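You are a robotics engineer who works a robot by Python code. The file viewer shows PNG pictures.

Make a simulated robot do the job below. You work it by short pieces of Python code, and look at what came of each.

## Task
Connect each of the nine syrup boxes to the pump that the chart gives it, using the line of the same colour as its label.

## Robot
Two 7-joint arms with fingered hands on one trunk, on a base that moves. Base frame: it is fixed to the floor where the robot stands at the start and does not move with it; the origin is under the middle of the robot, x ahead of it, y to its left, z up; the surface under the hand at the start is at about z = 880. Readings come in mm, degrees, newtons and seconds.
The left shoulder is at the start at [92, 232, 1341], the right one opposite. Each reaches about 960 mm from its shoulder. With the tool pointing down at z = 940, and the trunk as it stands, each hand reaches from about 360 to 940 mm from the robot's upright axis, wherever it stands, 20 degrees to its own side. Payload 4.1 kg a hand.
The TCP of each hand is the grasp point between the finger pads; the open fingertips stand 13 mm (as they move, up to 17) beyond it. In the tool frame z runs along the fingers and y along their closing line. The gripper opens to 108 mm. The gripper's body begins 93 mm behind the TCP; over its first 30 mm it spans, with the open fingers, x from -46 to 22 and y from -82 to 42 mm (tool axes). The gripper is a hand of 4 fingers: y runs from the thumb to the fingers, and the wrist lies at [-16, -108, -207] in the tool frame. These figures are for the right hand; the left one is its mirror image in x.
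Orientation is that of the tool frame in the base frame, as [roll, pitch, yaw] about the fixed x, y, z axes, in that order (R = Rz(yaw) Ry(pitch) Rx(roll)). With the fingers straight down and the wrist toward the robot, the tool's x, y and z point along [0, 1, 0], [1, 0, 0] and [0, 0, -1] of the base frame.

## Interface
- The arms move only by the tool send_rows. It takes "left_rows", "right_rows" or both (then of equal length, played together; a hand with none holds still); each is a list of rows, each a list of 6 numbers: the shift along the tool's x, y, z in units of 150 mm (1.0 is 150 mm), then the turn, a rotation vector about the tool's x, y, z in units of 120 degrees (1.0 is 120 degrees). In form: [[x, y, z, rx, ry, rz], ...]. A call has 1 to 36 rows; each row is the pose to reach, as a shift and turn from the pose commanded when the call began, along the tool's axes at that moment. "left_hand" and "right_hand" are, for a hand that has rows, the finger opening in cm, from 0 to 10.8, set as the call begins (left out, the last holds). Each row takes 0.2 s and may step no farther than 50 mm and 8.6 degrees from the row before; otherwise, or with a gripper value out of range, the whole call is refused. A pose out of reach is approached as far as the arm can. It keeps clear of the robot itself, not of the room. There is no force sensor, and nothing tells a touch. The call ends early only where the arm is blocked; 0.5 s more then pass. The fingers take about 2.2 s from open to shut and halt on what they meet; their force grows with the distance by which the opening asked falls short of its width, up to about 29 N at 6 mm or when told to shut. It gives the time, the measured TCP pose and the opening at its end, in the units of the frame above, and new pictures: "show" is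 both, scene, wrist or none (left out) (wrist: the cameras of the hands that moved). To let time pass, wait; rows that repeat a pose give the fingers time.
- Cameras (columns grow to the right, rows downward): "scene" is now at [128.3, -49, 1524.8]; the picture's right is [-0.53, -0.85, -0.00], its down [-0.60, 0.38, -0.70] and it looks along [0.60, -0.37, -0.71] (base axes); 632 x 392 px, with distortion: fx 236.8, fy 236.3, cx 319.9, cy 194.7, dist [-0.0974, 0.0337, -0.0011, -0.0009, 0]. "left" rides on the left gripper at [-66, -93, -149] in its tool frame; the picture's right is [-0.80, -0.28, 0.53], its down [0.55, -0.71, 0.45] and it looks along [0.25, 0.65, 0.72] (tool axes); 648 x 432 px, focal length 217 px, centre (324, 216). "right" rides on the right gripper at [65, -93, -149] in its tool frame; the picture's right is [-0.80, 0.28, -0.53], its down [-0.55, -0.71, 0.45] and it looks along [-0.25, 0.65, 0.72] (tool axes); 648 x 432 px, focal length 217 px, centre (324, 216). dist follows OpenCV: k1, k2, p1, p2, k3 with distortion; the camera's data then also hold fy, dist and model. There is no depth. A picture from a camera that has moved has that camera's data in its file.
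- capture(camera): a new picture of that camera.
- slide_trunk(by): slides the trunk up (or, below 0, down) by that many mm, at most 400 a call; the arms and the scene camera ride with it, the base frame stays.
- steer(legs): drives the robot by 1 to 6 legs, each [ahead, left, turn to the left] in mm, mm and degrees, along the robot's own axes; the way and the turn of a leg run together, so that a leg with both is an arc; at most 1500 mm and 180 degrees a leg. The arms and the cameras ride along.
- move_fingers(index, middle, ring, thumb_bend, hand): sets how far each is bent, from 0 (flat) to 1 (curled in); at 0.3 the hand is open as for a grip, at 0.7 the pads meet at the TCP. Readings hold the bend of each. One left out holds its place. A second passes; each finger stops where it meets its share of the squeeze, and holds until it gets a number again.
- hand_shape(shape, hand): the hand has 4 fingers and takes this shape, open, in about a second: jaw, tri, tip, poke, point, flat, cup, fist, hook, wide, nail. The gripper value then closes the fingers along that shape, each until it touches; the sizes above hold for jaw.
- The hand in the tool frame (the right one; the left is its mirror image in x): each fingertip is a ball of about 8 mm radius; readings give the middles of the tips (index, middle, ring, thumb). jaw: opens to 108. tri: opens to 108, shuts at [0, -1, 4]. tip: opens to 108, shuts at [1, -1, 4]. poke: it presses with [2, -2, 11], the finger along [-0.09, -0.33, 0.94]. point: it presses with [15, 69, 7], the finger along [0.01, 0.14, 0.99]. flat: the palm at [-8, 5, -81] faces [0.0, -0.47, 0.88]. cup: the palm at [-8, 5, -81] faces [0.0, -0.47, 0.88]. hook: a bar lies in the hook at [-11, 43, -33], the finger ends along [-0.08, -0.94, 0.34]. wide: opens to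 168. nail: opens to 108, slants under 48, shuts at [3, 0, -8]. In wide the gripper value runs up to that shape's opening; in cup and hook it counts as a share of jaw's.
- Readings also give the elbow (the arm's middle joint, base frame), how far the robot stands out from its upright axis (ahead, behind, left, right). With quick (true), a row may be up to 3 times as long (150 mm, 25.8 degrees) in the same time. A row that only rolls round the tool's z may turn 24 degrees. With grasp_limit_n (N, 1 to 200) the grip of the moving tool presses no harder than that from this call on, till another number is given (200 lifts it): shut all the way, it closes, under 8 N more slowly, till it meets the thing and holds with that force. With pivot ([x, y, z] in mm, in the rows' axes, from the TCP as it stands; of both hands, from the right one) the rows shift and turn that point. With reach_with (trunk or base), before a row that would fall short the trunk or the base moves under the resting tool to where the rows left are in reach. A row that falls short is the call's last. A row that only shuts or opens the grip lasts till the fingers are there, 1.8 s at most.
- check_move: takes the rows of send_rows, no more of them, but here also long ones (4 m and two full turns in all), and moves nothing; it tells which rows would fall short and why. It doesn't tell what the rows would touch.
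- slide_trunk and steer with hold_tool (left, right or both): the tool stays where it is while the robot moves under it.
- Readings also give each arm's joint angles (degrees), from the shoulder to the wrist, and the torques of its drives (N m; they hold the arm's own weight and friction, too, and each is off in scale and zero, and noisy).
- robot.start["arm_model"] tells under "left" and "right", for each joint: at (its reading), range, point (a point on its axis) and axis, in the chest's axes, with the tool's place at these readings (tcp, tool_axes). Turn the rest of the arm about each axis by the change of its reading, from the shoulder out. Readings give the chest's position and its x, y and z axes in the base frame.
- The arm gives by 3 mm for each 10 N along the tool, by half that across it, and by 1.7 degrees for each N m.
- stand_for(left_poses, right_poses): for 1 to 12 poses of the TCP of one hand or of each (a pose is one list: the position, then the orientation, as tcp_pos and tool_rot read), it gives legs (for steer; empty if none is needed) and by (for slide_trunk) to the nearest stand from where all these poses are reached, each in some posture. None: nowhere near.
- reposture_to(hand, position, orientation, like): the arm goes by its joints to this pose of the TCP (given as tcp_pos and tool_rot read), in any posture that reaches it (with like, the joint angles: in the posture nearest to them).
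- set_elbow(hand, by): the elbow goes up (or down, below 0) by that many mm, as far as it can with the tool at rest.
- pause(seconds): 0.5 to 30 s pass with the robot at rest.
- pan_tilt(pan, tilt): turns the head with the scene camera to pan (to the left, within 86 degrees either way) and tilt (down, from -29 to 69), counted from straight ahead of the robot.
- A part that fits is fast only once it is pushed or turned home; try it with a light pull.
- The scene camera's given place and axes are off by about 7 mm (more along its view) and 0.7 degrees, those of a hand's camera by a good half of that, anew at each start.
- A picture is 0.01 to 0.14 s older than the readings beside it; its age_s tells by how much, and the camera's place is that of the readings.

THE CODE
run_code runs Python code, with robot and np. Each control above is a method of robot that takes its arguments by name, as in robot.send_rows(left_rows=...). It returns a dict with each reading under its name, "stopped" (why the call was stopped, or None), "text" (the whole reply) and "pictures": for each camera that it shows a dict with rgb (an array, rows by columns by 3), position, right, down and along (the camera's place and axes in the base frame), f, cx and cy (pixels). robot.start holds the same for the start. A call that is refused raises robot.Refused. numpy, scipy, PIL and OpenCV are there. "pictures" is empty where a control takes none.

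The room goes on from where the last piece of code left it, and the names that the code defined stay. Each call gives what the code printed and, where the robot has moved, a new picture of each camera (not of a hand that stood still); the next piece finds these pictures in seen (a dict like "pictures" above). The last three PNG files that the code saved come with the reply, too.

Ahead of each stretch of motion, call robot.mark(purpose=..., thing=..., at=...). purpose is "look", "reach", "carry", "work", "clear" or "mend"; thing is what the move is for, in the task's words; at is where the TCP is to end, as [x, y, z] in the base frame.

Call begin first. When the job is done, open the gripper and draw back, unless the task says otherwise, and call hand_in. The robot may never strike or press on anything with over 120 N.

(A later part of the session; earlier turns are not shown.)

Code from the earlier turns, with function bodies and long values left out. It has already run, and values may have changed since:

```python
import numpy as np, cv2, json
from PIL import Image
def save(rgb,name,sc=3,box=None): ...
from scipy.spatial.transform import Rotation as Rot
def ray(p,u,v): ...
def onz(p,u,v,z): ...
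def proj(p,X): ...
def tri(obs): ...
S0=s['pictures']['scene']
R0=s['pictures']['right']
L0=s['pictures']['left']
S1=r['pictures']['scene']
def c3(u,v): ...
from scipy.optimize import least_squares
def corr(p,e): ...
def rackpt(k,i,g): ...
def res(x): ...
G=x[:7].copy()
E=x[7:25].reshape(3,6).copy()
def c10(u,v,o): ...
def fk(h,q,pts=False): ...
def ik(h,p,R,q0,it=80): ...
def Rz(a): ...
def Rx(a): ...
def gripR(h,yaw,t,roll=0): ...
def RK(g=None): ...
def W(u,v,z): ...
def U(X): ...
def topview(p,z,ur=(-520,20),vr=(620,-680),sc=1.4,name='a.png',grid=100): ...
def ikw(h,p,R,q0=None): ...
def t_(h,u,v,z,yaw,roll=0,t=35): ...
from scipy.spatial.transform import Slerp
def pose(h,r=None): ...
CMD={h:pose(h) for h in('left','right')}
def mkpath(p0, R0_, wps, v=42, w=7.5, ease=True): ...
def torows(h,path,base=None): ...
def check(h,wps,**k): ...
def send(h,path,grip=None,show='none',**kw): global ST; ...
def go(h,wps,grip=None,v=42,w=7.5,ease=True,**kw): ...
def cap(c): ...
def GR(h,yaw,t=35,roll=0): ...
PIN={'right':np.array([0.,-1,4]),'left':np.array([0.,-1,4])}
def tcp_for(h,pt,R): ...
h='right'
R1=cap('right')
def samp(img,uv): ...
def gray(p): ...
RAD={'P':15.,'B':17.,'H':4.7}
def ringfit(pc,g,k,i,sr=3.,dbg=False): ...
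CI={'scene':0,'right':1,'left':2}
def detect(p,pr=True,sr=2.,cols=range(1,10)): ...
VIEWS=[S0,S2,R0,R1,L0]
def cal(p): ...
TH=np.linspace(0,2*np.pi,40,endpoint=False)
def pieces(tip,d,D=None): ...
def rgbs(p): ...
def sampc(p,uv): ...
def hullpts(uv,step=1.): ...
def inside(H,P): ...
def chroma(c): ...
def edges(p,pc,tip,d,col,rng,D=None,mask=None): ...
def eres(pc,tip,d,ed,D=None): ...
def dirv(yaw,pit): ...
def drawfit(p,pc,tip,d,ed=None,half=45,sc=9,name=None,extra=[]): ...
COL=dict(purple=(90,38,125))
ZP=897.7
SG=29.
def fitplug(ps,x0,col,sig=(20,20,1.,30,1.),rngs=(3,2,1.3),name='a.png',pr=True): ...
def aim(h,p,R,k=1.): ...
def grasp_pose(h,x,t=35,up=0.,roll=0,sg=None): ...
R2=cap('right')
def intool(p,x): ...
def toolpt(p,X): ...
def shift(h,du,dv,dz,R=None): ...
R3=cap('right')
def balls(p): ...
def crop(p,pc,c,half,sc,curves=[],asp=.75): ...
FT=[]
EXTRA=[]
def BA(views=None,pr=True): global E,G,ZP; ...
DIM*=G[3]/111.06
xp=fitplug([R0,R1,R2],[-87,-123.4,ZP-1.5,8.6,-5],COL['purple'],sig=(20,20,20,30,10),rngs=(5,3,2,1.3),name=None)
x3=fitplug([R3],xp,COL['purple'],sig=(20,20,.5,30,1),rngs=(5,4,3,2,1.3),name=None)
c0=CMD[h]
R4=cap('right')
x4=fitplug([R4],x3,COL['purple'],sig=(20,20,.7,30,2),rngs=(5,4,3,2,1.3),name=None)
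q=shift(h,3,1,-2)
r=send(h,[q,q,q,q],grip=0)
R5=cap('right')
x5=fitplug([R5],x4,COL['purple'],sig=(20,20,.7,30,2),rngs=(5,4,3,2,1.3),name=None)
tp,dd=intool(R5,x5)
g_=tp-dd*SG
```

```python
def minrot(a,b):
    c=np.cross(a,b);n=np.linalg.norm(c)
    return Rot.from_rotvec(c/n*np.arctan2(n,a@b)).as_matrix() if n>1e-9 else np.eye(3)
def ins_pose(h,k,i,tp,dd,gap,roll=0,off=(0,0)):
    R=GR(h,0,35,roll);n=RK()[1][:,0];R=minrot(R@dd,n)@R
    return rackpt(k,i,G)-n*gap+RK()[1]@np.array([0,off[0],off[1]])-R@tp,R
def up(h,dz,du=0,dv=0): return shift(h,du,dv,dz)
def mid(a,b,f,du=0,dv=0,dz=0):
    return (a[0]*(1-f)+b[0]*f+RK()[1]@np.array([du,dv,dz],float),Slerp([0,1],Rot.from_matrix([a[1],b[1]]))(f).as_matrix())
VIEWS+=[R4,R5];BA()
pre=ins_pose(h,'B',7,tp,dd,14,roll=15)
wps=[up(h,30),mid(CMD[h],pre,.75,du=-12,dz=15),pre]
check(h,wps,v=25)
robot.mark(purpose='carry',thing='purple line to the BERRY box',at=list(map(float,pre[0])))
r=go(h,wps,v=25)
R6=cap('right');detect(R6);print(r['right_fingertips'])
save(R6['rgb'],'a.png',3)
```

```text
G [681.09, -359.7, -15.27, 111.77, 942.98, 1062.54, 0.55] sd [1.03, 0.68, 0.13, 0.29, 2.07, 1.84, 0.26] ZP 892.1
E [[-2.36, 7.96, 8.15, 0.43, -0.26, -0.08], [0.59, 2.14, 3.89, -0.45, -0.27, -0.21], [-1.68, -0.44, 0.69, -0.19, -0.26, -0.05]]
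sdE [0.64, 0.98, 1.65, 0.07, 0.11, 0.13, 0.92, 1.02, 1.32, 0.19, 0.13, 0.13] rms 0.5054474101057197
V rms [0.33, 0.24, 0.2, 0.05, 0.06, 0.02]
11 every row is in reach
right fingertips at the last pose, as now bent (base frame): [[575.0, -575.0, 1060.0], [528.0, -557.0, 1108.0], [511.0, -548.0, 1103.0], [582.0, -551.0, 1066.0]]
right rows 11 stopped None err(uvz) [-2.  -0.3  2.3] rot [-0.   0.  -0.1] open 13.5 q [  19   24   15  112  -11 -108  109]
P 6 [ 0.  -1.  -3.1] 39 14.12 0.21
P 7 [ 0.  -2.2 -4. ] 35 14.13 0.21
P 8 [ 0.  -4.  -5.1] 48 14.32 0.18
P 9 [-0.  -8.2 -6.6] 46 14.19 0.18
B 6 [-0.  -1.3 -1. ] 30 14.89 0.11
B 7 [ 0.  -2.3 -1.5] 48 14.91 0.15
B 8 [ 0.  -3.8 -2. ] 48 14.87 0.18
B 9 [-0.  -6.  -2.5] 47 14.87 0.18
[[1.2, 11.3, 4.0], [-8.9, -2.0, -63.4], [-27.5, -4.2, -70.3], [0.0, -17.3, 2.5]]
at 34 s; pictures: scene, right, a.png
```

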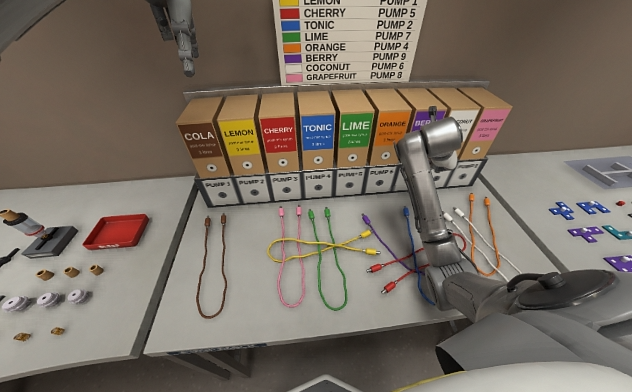

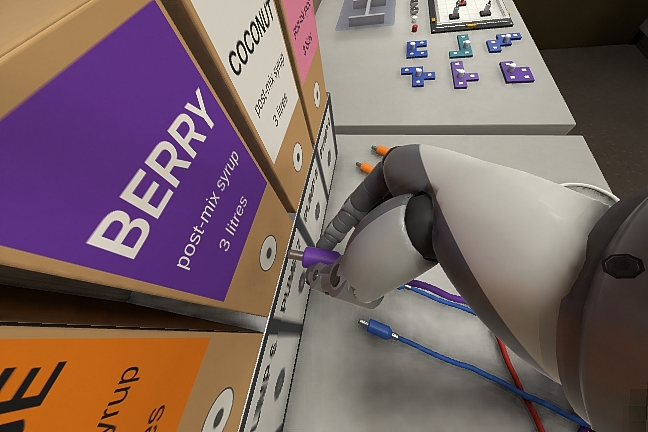

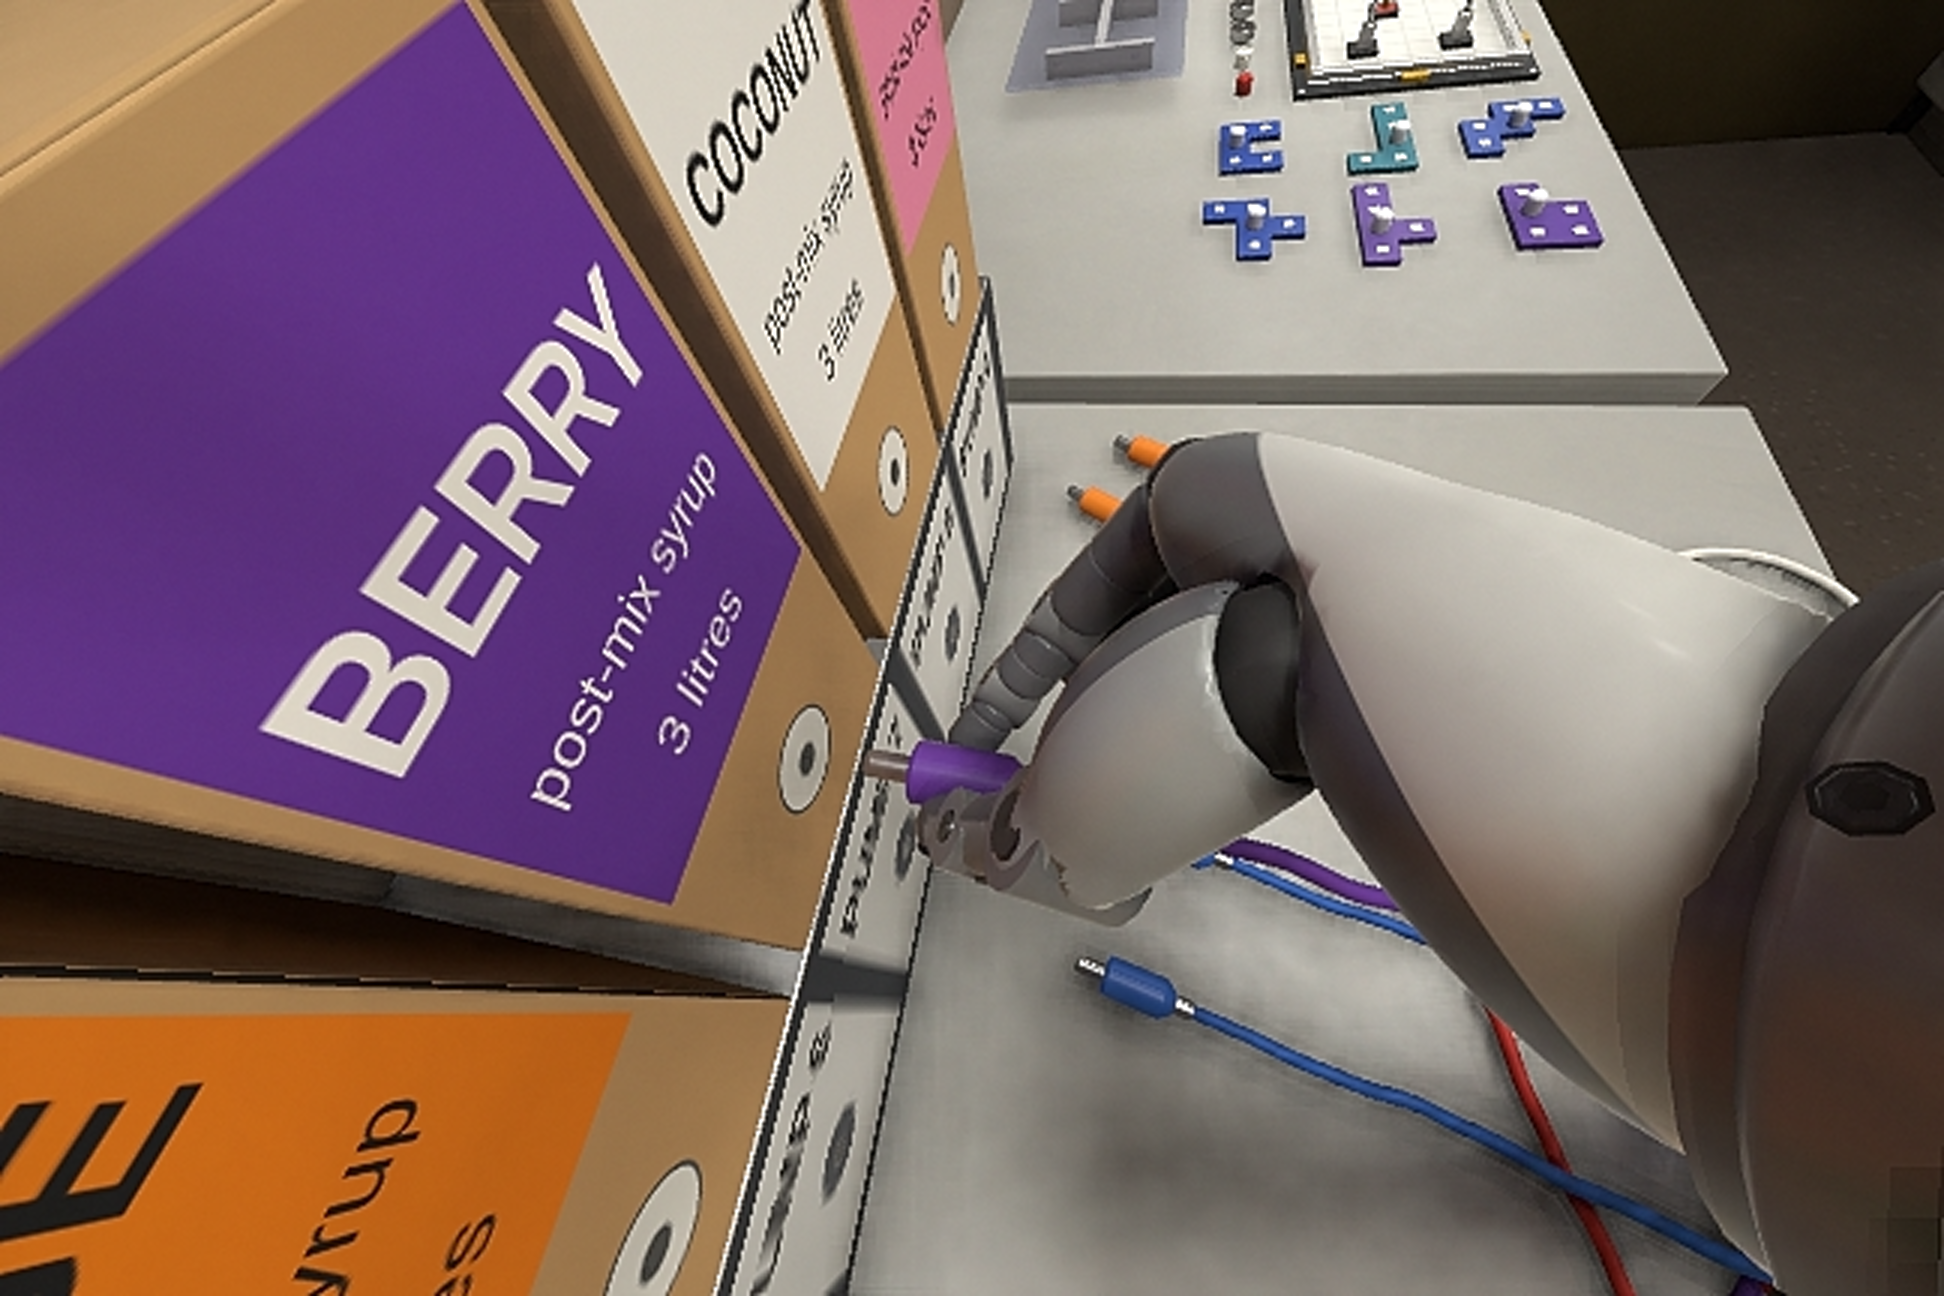

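```python
VIEWS.append(R6);BA();detect(R6);BA()
def fromtool(p,tp,dd):
    t,R=p['tool'];pc=cal(p);pn=corr(p,E[CI[p['cam']]]);M=lambda c:np.stack([c['right'],c['down'],c['along']],1)
    A=M(pc)@M(pn).T;X=pc['position']+A@(t+R@tp-pn['position']);d=RK()[1].T@A@R@dd
    return np.r_[U(X),np.degrees(np.arctan2(d[1],d[0])),np.degrees(np.arcsin(d[2]))]
def fithand(p,tp,dd,col,sp=1.0,sa=8.,name='a.png',rngs=(5,3,2,1.3),sock=None,pr=True):
    x0=fromtool(p,tp,dd);x=x0.copy();pc=cal(p)
    gp=lambda x:W(*x[:3])-dirv(*x[3:5])*SG
    for rng in rngs:
        ed=edges(p,pc,W(*x[:3]),dirv(*x[3:5]),col,rng)
        f=least_squares(lambda x:np.r_[eres(pc,W(*x[:3]),dirv(*x[3:5]),ed)/.5,((gp(x)-gp(x0))@RK()[1])/np.array([3,2.5,sp]),(x[3:]-x0[3:])/sa],x,loss='cauchy',f_scale=1.);x=f.x
    sd=np.sqrt(np.diag(np.linalg.inv(f.jac.T@f.jac)))
    tp2,dd2=intool(p,x);m=p['tips'][[0,3]].mean(0);s_=(tp2-m)@dd2
    if pr:
        print('plug',x,'sd',sd,'med',round(np.median(abs(f.fun))*.5,2),'n',[len(e[0]) for e in ed],'prior',x0)
        print('  in tool',tp2,dd2*100,'pinch s',round(s_,1),'axis-pinch uvz',RK()[1].T@p['tool'][1]@(tp2-s_*dd2-m))
    ex=[]
    if sock:
        c=rackpt(*sock,G);Rr=RK()[1];C=np.outer(np.cos(TH),Rr[:,1])+np.outer(np.sin(TH),Rr[:,2])
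        ex=[c+C*4.5,c+C*RAD[sock[0]],W(*x[:3])+Rr[:,0]*((c-W(*x[:3]))@Rr[:,0])]
        if pr:print('  tip-socket uvz',(W(*x[:3])-c)@Rr)
    if name: drawfit(p,pc,W(*x[:3]),dirv(*x[3:5]),ed,half=56,sc=8,name=name,extra=ex)
    return x,tp2,dd2
x5=fitplug([R5],x5,COL['purple'],sig=(20,20,.7,30,2),name=None);tp,dd=intool(R5,x5)
x6,tp6,dd6=fithand(R6,tp,dd,COL['purple'],sock=('B',7))
_=fithand(R6,tp6,dd6,COL['purple'],sp=20,sa=30,sock=('B',7),name=None)
```

```text
G [681.74, -360.12, -15.3, 112.05, 940.92, 1060.77, 0.54] sd [0.85, 0.6, 0.11, 0.21, 1.52, 1.4, 0.21] ZP 889.9
E [[-2.71, 9.0, 8.07, 0.43, -0.23, -0.05], [0.49, 3.25, 5.34, -0.44, -0.3, -0.18], [-1.72, -0.17, 1.41, -0.17, -0.25, -0.04]]
sdE [0.59, 0.72, 1.29, 0.06, 0.1, 0.11, 0.91, 0.97, 1.24, 0.16, 0.13, 0.12] rms 0.5452207835620504
V rms [0.38, 0.32, 0.19, 0.05, 0.08, 0.03]
P 6 [-0.   0.1 -0.1] 38 14.03 0.18
P 7 [ 0.   0.2 -0. ] 34 13.99 0.21
P 8 [ 0.   0.5 -0.2] 48 14.12 0.18
P 9 [ 0.  -1.  -0.7] 46 14.06 0.18
B 6 [-0. -0.  0.] 30 14.84 0.1
B 7 [-0.  -0.1  0. ] 48 14.78 0.14
B 8 [ 0.  -0.   0.1] 48 14.69 0.17
B 9 [ 0.  -0.1  0.1] 48 14.68 0.21
G [681.76, -360.13, -15.3, 112.05, 940.88, 1060.74, 0.54] sd [0.85, 0.6, 0.11, 0.21, 1.53, 1.4, 0.21] ZP 889.9
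E [[-2.72, 9.07, 8.07, 0.43, -0.23, -0.05], [0.48, 3.27, 5.38, -0.43, -0.3, -0.18], [-1.73, -0.16, 1.41, -0.17, -0.25, -0.04]]
sdE [0.59, 0.72, 1.29, 0.06, 0.1, 0.11, 0.92, 0.97, 1.24, 0.16, 0.13, 0.12] rms 0.5435677838182034
V rms [0.38, 0.32, 0.19, 0.05, 0.08, 0.03]
plug [ -88.2 -115.4  888.9   12.5   -4.8] med 0.14 n 85
plug [ -16.5 -225.9 1059.    -5.5  -11.1] sd [0.4 0.3 1.  0.6 1.6] med 0.26 n [35, 26] prior [ -15.3 -222.4 1064.4   -0.4   -0.5]
  in tool [21.5 -2.2 25.7] [65.8  6.  75.1] pinch s 30.6 axis-pinch uvz [0.3 0.8 1.2]
  tip-socket uvz [-17.   -1.8  -1.8]
plug [ -22.2 -221.1 1075.7    5.1   25.6] sd [1.4 0.9 3.1 1.3 3.9] med 0.2 n [50, 37] prior [ -16.5 -225.9 1059.    -5.5  -11.1]
  in tool [ 26.  -10.7  10.1] [ 93.1 -26.4  25.3] pinch s 27.4 axis-pinch uvz [-0.1  0.5  0.1]
  tip-socket uvz [-22.7   3.   14.9]
at 34 s; pictures: a.png
```

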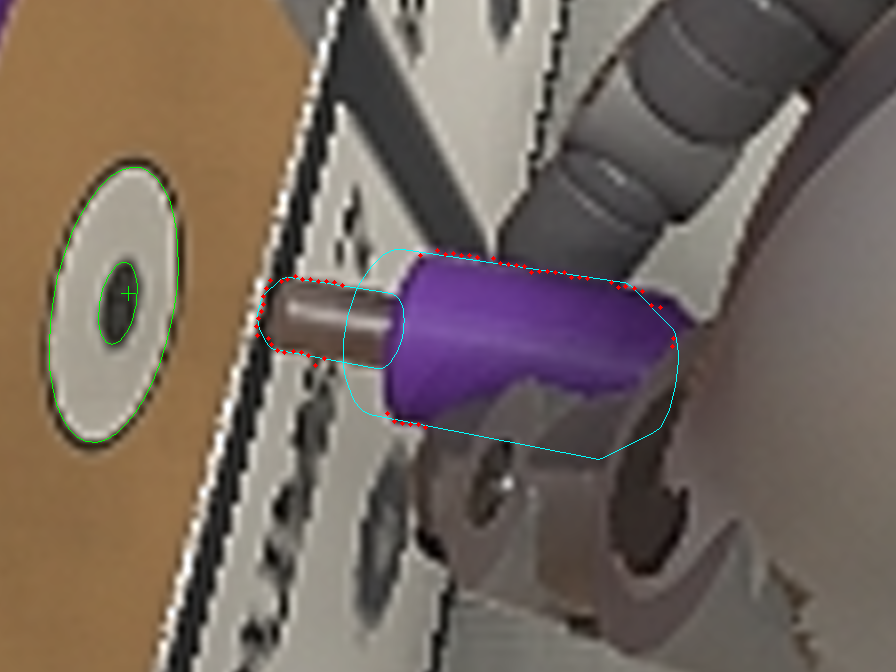

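```python
DIM=np.array([14.5,26.3,5.1,8.8,5.45,3.97])
def fitscore(p,x,col):
    pc=cal(p);ed=edges(p,pc,W(*x[:3]),dirv(*x[3:5]),col,1.3);r_=eres(pc,W(*x[:3]),dirv(*x[3:5]),ed)
    return np.exp(-.5*(r_/.35)**2).sum()
def fithand2(p,tp,dd,col,sock=None,angs=(-20,-10,0,10,20,30,40),name='a.png',sp=1.0):
    m=p['tips'][[0,3]].mean(0);best=None;sg=1 if p['cam']=='right' else -1
    s_=(tp-m)@dd
    for a in angs:
        d2=Rot.from_rotvec([0,np.radians(a)*sg,0]).as_matrix()@dd
        x,t3,d3=fithand(p,m+d2*s_,d2,col,sp=sp,sa=20,name=None,pr=False,rngs=(5,3,2,1.3))
        sc=fitscore(p,x,col)
        if best is None or sc>best[0]:best=(sc,t3,d3)
    print('score',round(best[0]))
    d3=best[2];s_=(best[1]-m)@d3
    return fithand(p,m+d3*s_,d3,col,sp=sp,sa=20,name=name,sock=sock,rngs=(2.5,1.5,1.3))
x6,tp6,dd6=fithand2(R6,tp,dd,COL['purple'],sock=('B',7))
```

```text
score 68
plug [ -19.2 -223.4 1067.6    0.1    9.1] sd [0.3 0.4 1.1 0.6 1.7] med 0.17 n [48, 38] prior [ -19.1 -223.6 1068.1    0.3    9. ]
  in tool [23.9 -6.6 17.8] [ 85.3 -12.5  50.6] pinch s 27.7 axis-pinch uvz [ 0.1  0.3 -0.5]
  tip-socket uvz [-19.8   0.7   6.8]
at 34 s; pictures: a.png
```

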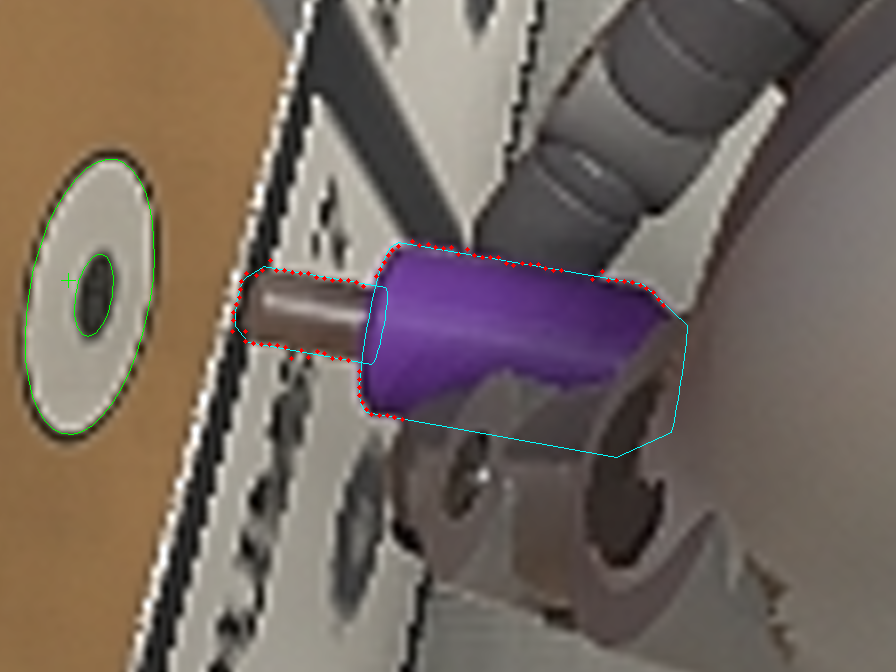

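```python
R7=cap('right');R7['det']=R6['det'];R7['v']=R6['v']
def big(p,box=(280,235,350,280),sc=14,gain=1.3):
    return cv2.convertScaleAbs(cv2.resize(p['rgb'][box[1]:box[3],box[0]:box[2]],None,fx=sc,fy=sc,interpolation=cv2.INTER_LANCZOS4),alpha=gain)
Image.fromarray(np.vstack([np.hstack([big(R5),big(R6)]),np.hstack([big(R4),big(R7)])])).save('a.png')
def pitchscan(p,tp,dd,col,pits):
    m=p['tips'][[0,3]].mean(0);x0=fromtool(p,tp,dd);pc=cal(p);gp0=W(*fromtool(p,m,dd)[:3])
    ed=edges(p,pc,W(*x0[:3]),dirv(*x0[3:5]),col,1.5)
    for pit in pits:
        def rs(y):
            d=dirv(y[3],pit);t=W(*y[:3]);e=t-gp0;e=e-d*(e@d)
            return np.r_[eres(pc,t,d,ed)/.3,(e@RK()[1])/np.array([1,1.5,1.5])]
        f=least_squares(rs,x0[:4],loss='cauchy');print(pit,f.x,round(f.cost,1),f.fun[-3:]*1.5)
pitchscan(R7,tp6,dd6,COL['purple'],range(0,31,3))
```

```text
0 [ -17.6 -226.2 1057.7   -2. ] 65.7 [-0.1 -1.3 -6.1]
3 [ -17.6 -225.7 1059.4   -1.3] 62.1 [ 0.4 -1.3 -5.9]
6 [ -17.8 -225.3 1061.6   -0.6] 59.7 [ 0.8 -1.2 -5.1]
9 [ -18.  -224.8 1063.8    0.1] 57.3 [ 1.  -1.  -4.4]
12 [ -18.3 -224.4 1065.3    0.8] 56.7 [ 1.4 -1.  -4.3]
15 [ -18.9 -223.8 1067.4    1.5] 57.3 [ 1.5 -0.7 -3.6]
18 [ -19.2 -223.6 1068.2    2.3] 57.5 [ 2.  -0.9 -4. ]
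21 [ -19.9 -223.1 1070.1    3. ] 57.5 [ 2.  -0.7 -3.5]
24 [ -20.6 -222.7 1071.5    3.8] 57.6 [ 2.2 -0.6 -3.2]
27 [ -21.6 -222.2 1073.6    4.7] 58.1 [ 1.8 -0.4 -2.3]
30 [ -22.9 -221.4 1076.2    5.6] 59.7 [ 0.9  0.1 -1.1]
at 37 s; pictures: a.png
```

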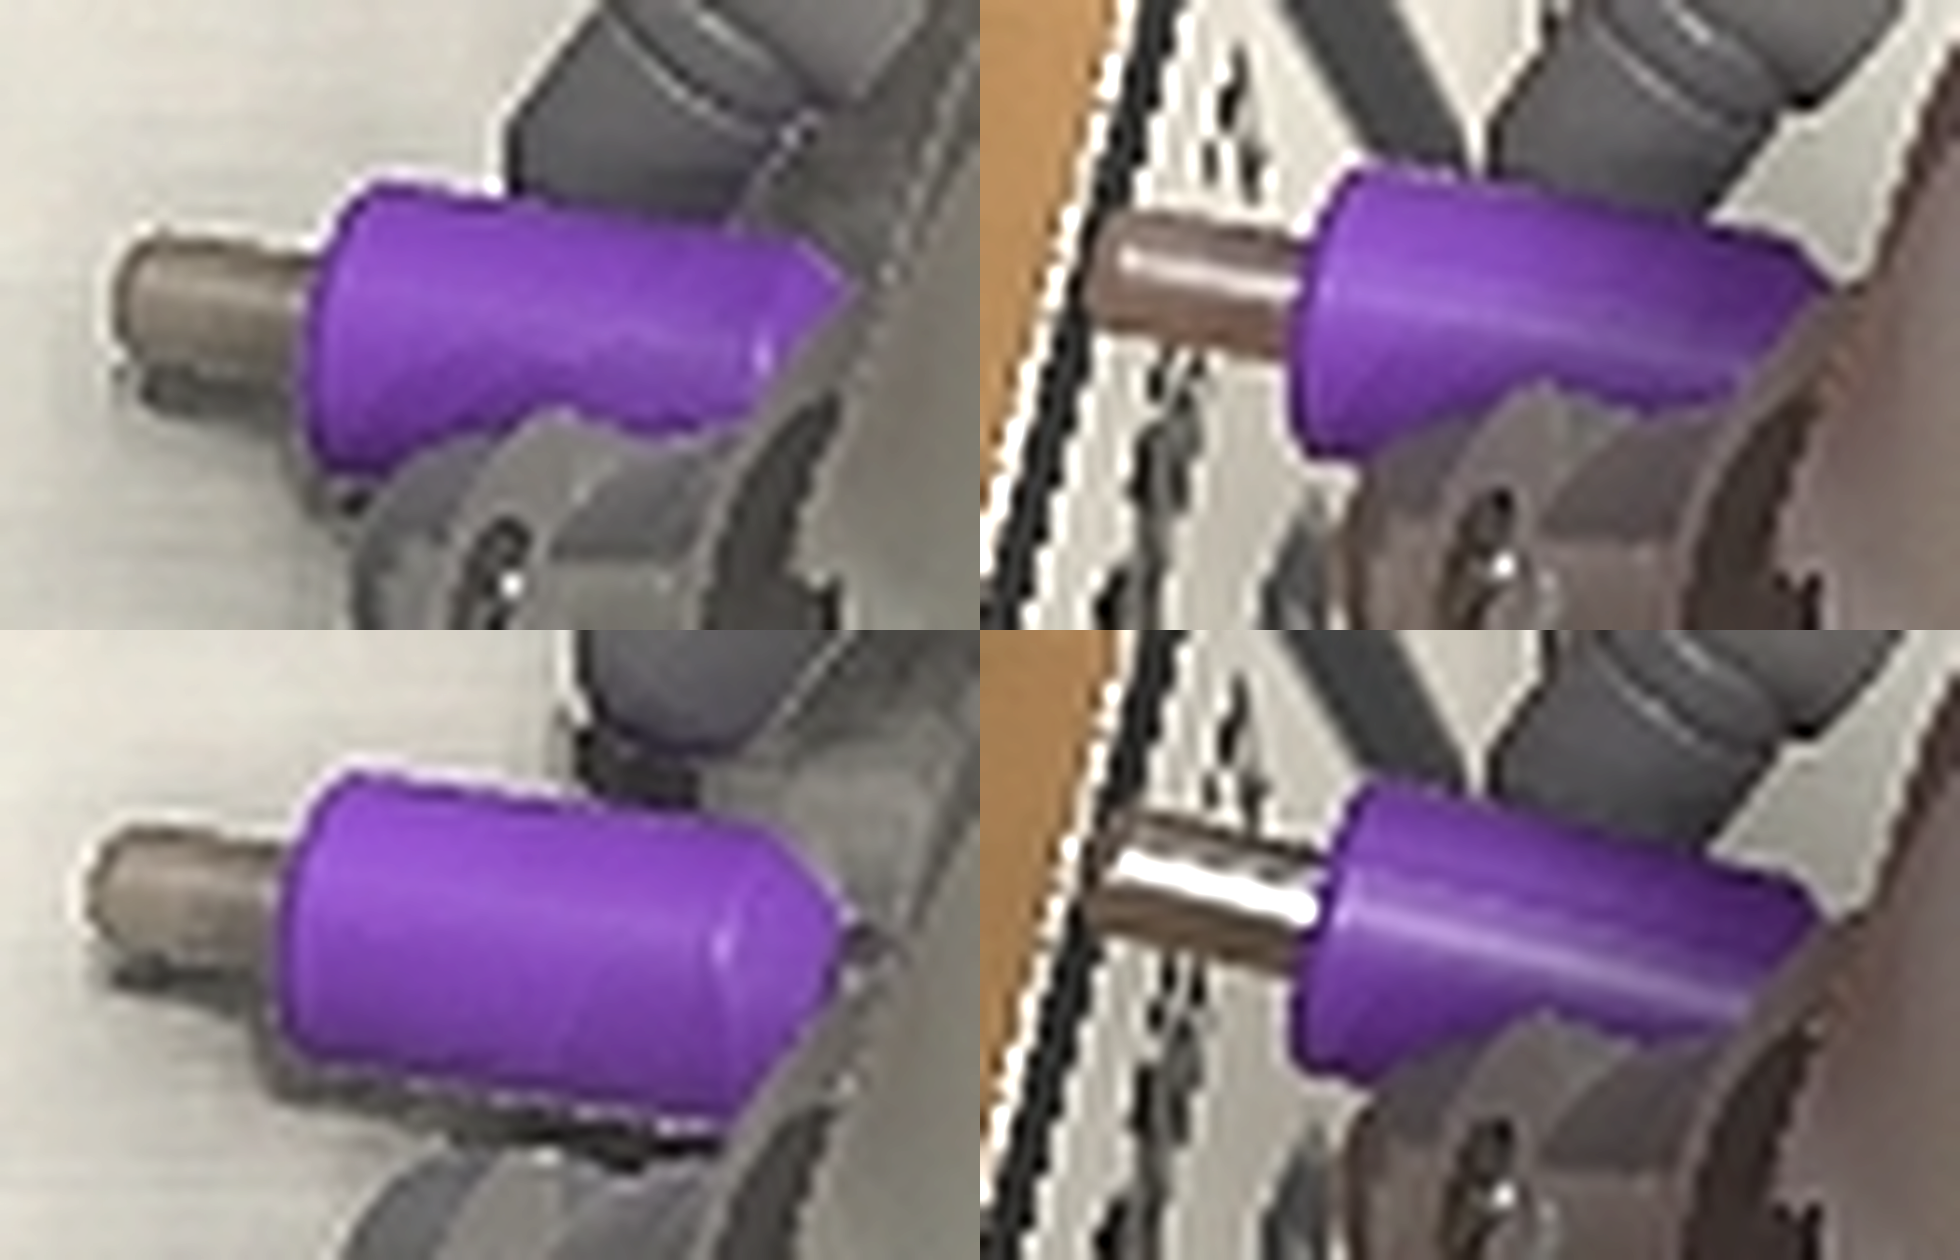

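```python
R8=cap('right');R8['det']=R6['det'];R8['v']=R6['v']
Image.fromarray(np.hstack([big(R7),big(R8)])).save('a.png')
import time
t0=time.time()
x8,tp8,dd8=fithand2(R8,tp6,dd6,COL['purple'],sock=('B',7),angs=(0,10,20,30),name='b.png')
print(time.time()-t0)
```

```text
score 69
plug [ -21.2 -224.2 1073.9   -1.6   22.2] sd [0.6 0.5 1.5 0.8 2.3] med 0.16 n [47, 37] prior [ -21.3 -224.5 1074.1   -1.6   22.1]
  in tool [26.3 -7.4 11.6] [ 94.3 -15.   29.6] pinch s 27.4 axis-pinch uvz [ 0.1  0.3 -0.2]
  tip-socket uvz [-21.8  -0.1  13.2]
2.153050184249878
at 39 s; pictures: a.png, b.png
```

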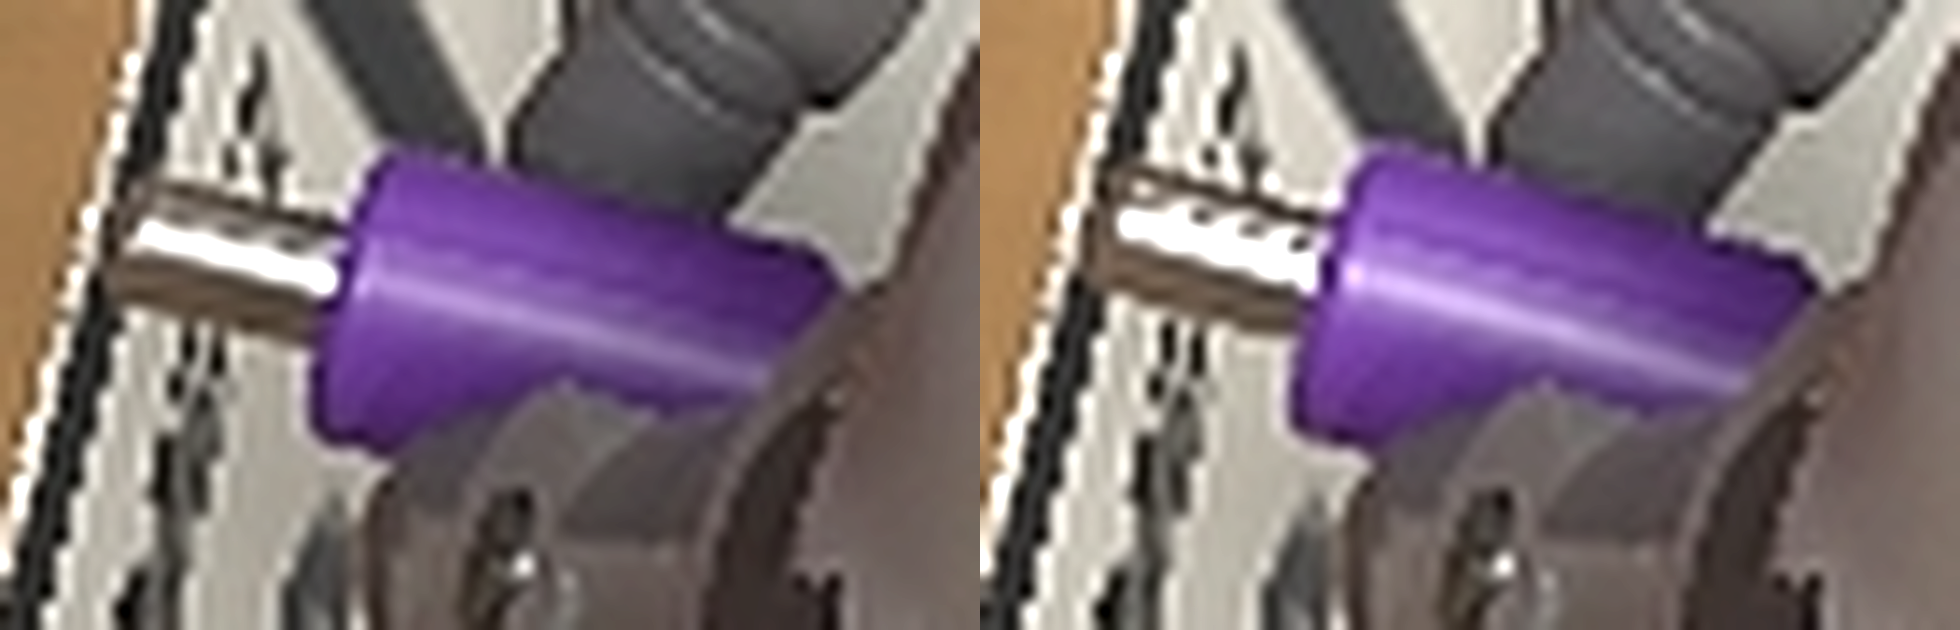

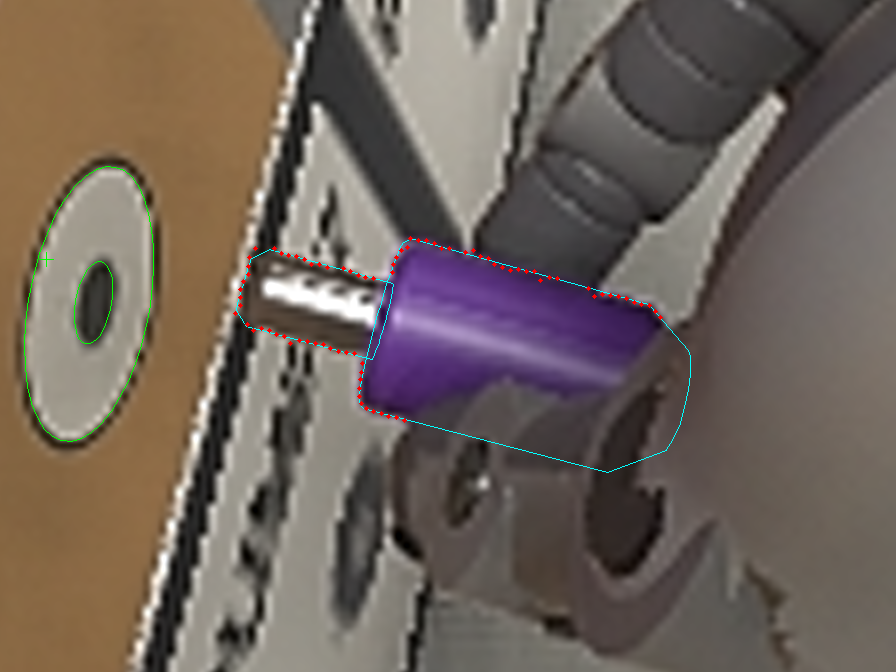

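```python
R=GR(h,0,33);pm=np.array([.5,-3,3.5])
dn=(W(-58,-222,891)-R@pm,R)
wps=[mid(CMD[h],dn,.55,du=-12),(dn[0]+[0,0,22],R),dn]
robot.mark(purpose='mend',thing='purple line',at=list(map(float,dn[0])))
r=go(h,wps,v=25)
R9=cap('right')
r=send(h,[dn,dn,dn],grip=3.6)
Ra=GR(h,0,25);hi=(dn[0]+RK()[1]@[-22,0,55],Ra)
r=go(h,[up(h,22,-3),hi],v=25)
R10=cap('right');S4=cap('scene')
r=robot.hand_shape(shape='tri',hand='right');ST=r;print(r['right_fingertips'])
R11=cap('right')
Image.fromarray(np.hstack([big(R9,(240,190,400,330),6,1),big(R10,(240,190,400,330),6,1)])).save('a.png')
save(R11['rgb'],'b.png',2)
```

```text
right rows 9 stopped None err(uvz) [-0.6  1.7 -0.3] rot [ 0.1 -0.1  0.1] open 13.1 q [  6  22   2  97 -23 -86 115]
right rows 3 stopped None err(uvz) [-0.3  2.  -0.2] rot [ 0.2 -0.1  0.1] open 38.3 q [  7  21   2  97 -23 -86 115]
right rows 5 stopped None err(uvz) [-1.4  0.8  2.8] rot [ 0.3 -0.1  0.2] open 34.6 q [  10   24    4  105  -19 -102  105]
[[8.4, 57.1, 4.6], [-9.1, 57.2, 4.4], [-26.6, -7.7, -60.2], [-6.9, -59.9, 1.9]]
at 49 s; pictures: scene, right, a.png, b.png
```

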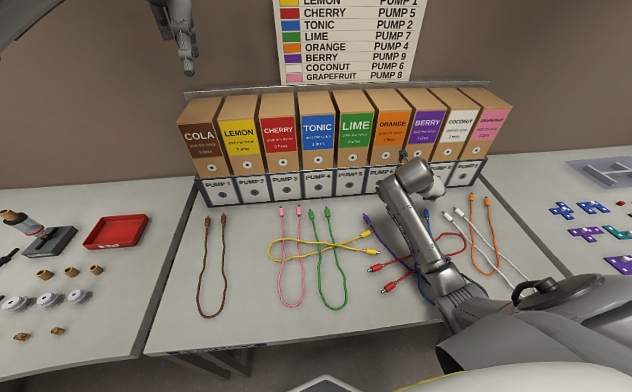

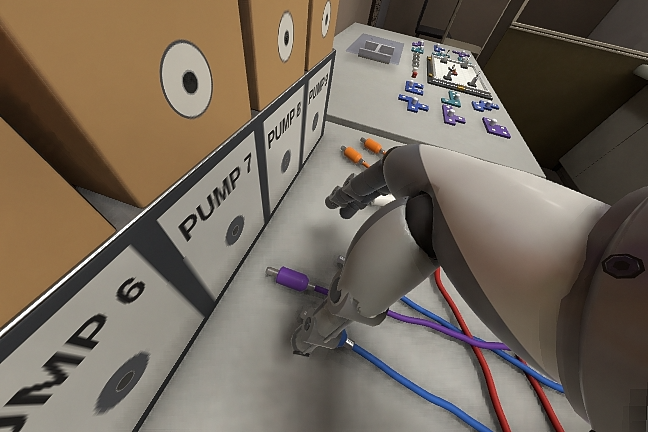

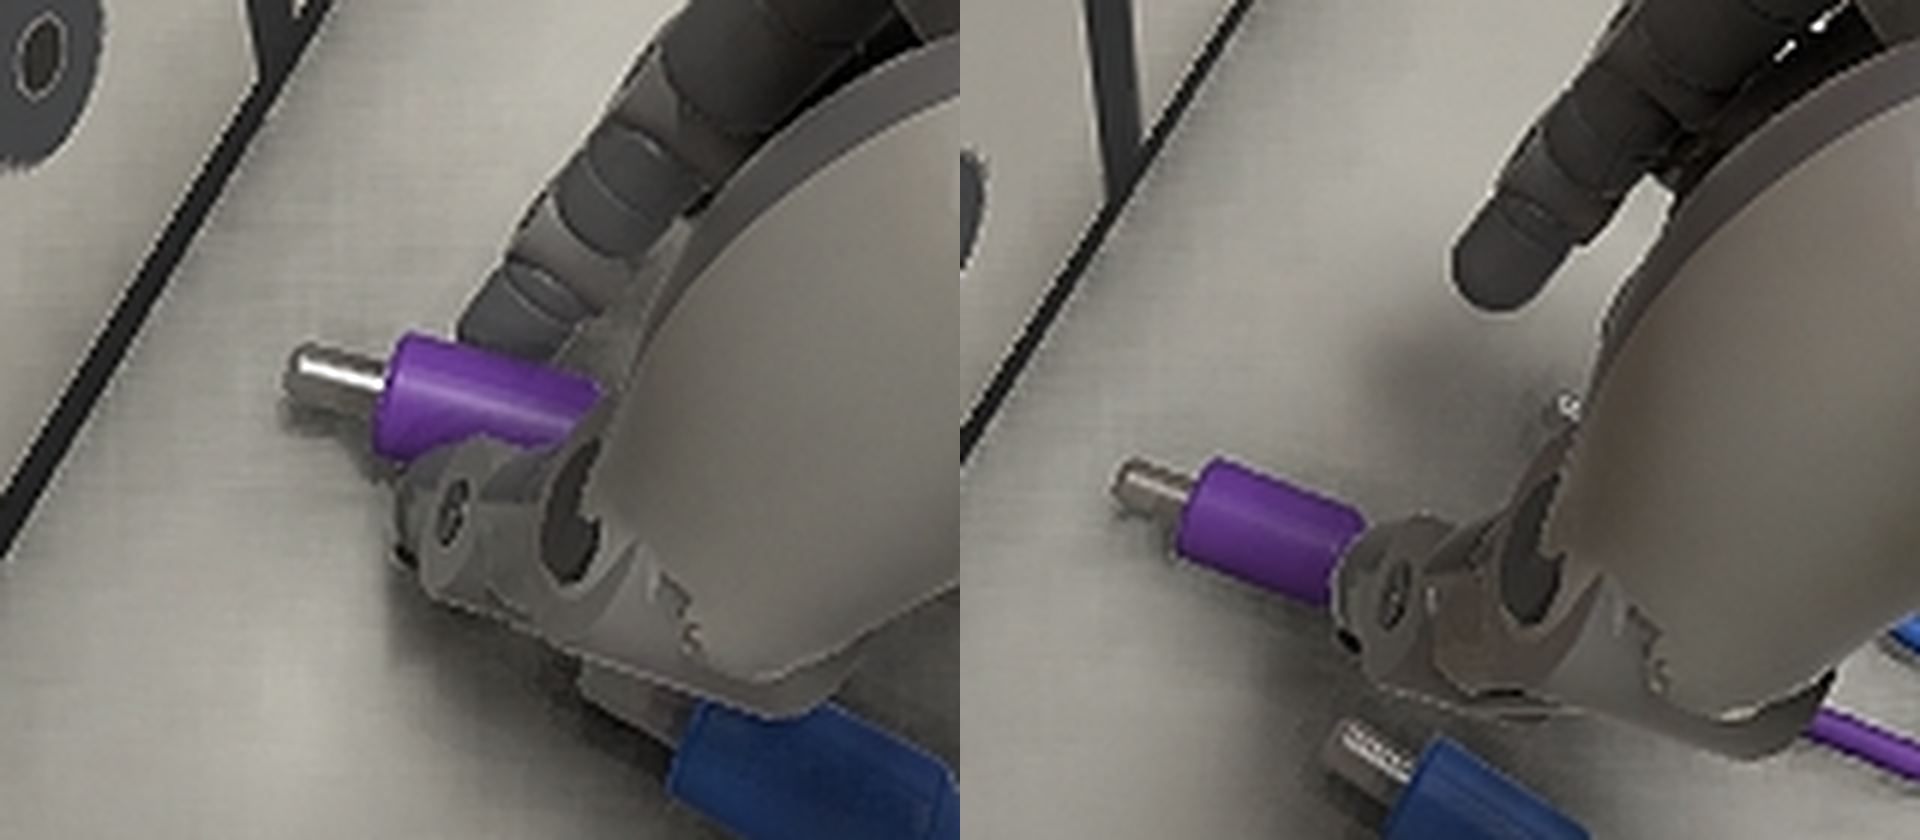

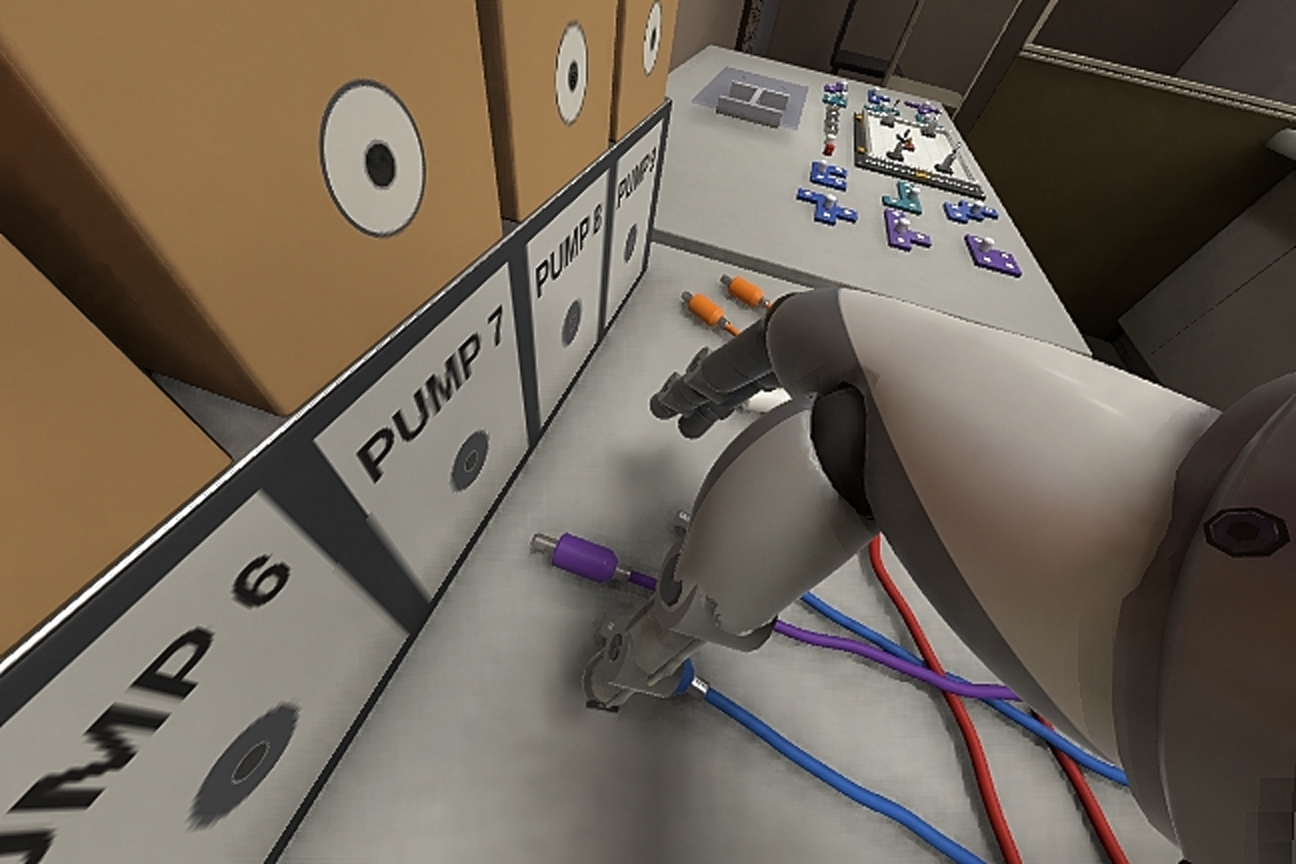

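```python
for p in (R10,R11): detect(p,False);VIEWS.append(p)
BA()
xp=fitplug([R10,R11],[-31,-220,ZP,3,0],COL['purple'],sig=(20,20,1,30,3),rngs=(6,4,2,1.3),name='b.png')
Lt=L0['tool'];pc=cal(S1)
def lt(X): return Lt[0]+np.atleast_2d(np.array(X,float))@Lt[1].T
cur=[lt([-66,-93,-149])]
for t,f_ in((20,16),(23,16),(26,16)):
    a=np.radians(t);fw=np.array([-np.cos(a),0,np.sin(a)]);upv=np.array([-np.sin(a),0,-np.cos(a)])
    cur.append(lt([np.array([0,-101,4])+fw*f_+upv*z for z in(130,210)]))
Image.fromarray(crop(S1,pc,(212,97),30,14,cur)).save('a.png')
print('box top',U(tri([(cal(S0),*c3(876,336)),(cal(L0),*c3(1791,431))])[0]))
```

```text
G [681.4, -360.02, -15.31, 111.95, 941.39, 1061.05, 0.63] sd [0.73, 0.58, 0.1, 0.19, 1.24, 1.15, 0.19] ZP 890.4
E [[-2.74, 8.87, 8.29, 0.43, -0.23, -0.05], [0.63, 3.1, 5.09, -0.42, -0.32, -0.17], [-1.69, -0.25, 1.46, -0.18, -0.24, -0.03]]
sdE [0.56, 0.64, 1.05, 0.05, 0.09, 0.1, 0.89, 0.95, 1.17, 0.16, 0.13, 0.12] rms 0.5695745981333662
V rms [0.37, 0.33, 0.18, 0.05, 0.07, 0.04]
plug [ -28.  -221.   888.5    0.1   -0.4] med 0.14 n 192
box top [   5.2   57.9 1214.7]
at 49 s; pictures: b.png, a.png
```

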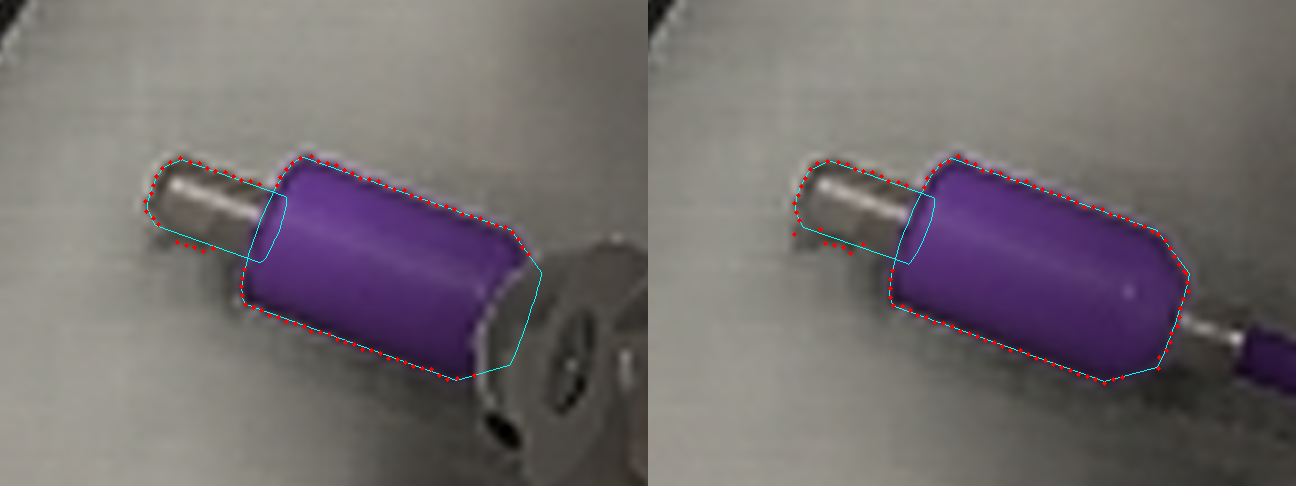

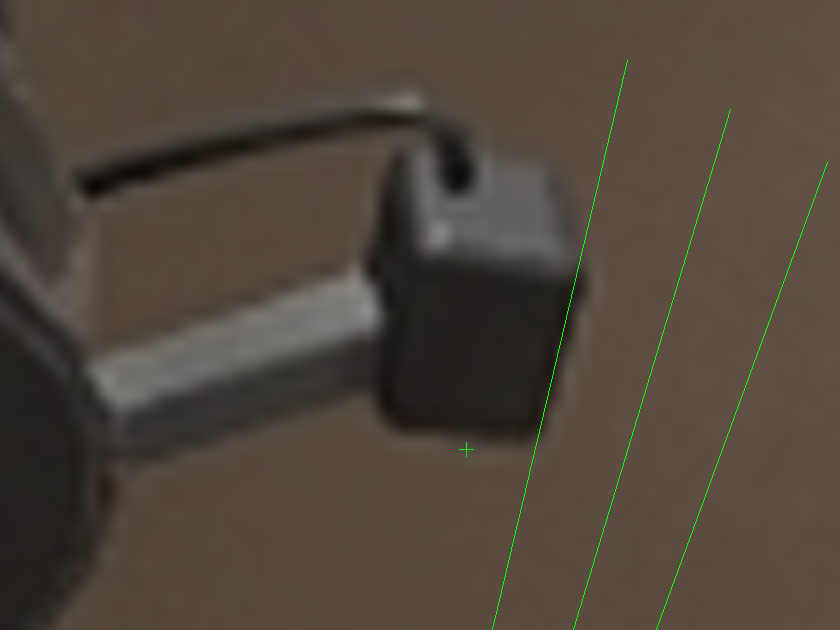

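```python
PIN={'right':np.array([0.,-1.5,4.3]),'left':np.array([0.,-1.5,4.3])};SG=31.5;TILT=23
BIAS={'right':np.array([-1.2,1.3,.5]),'left':np.zeros(3)}
def aimb(h,p,R): return (p-RK()[1]@BIAS[h],R)
xp[2]=889.7
gp=aimb(h,*grasp_pose(h,xp,t=TILT,up=1.2,roll=-8))
robot.mark(purpose='reach',thing='purple line',at=list(map(float,gp[0])))
a=(gp[0]+[0,0,42],gp[1])
path=mkpath(*CMD[h],[a],v=5,w=1.6)
path=path+mkpath(*a,[gp],v=14)
r=send(h,path,grip=3.1)
print(U(pose(h)[0]+pose(h)[1]@PIN[h]),r['right_fingertips'],r['right_joint torques'])
def ctr(p): 
    t=p['tips'];return (t[3]+(t[0]+t[1])/2)/2
def balls(p):
    pn=corr(p,E[CI[p['cam']]]);ex=[]
    for tpt in p['tips'][[0,1,3]]:
        c=toolpt(p,tpt)[0];v=c-pn['position'];v/=np.linalg.norm(v);a=np.cross(v,[0,0,1]);a/=np.linalg.norm(a);b=np.cross(v,a)
        ex+= [c+8*(np.outer(np.cos(TH),a)+np.outer(np.sin(TH),b)),c]
    return ex
def refine(p,sr=1.,cols=range(1,10),pr=False):
    p.pop('v',None);detect(p,False,sr,cols)
    for it in range(2):
        if p['det']:
            X=np.array([rackpt(d['k'],d['i'],G) for d in p['det']]);uv=np.array([d['uv'] for d in p['det']])
            f=least_squares(lambda v:np.r_[((proj(corr(p,E[CI[p['cam']]]+v),X).reshape(-1,2)-uv)/.15).ravel(),v/np.array([.7,.7,.7,.12,.12,.12])],np.zeros(6),loss='soft_l1',f_scale=2);p['v']=f.x
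        if it==0: detect(p,pr,.34,cols)
    print('sockets',[d['k']+str(d['i']) for d in p['det']],'v',np.round(p.get('v',0),2).tolist())
def ontable(p,x,col,name='a.png',sz=.7):
    x=fitplug([p],x,col,sig=(20,20,sz,30,2),rngs=(5,4,3,2,1.3),name=None)
    tp,dd=intool(p,x);g_=tp-dd*SG;print('in tool',tp,dd*100,'grip pt rel pinch uvz',RK()[1].T@p['tool'][1]@(g_-ctr(p)))
    drawfit(p,corr(p,E[CI[p['cam']]]),toolpt(p,tp)[0],p['tool'][1]@dd,half=50,sc=8,name=name,extra=balls(p))
    return x,tp,dd
Ra=cap('right');refine(Ra);xa,tp,dd=ontable(Ra,xp,COL['purple'])
```

```text
right rows 12 stopped None err(uvz) [-0.6 -0.4  2.6] rot [ 0.  -0.3  0.1] open 30.2 q [ 11  24  -3  92 -26 -95 111]
[ -58.8 -222.7  893.3] [[9.7, 22.7, 4.4], [-8.6, 22.7, 4.3], [-26.6, -7.7, -60.2], [-0.5, -23.5, 3.5]] [8.42, 6.83, 2.18, 6.97, -0.7, 0.0, 0.08]
sockets ['P6', 'P7', 'P8', 'P9'] v [0.5, -0.55, 0.86, 0.09, 0.14, 0.05]
plug [ -25.6 -227.3  876.8    8.3    0.9] med 0.37 n 101
in tool [24.3 -0.7 33.2] [ 92.3 -13.9  35.9] grip pt rel pinch uvz [  2.7  -6.6 -17.7]
at 52 s; pictures: scene, right, a.png
```

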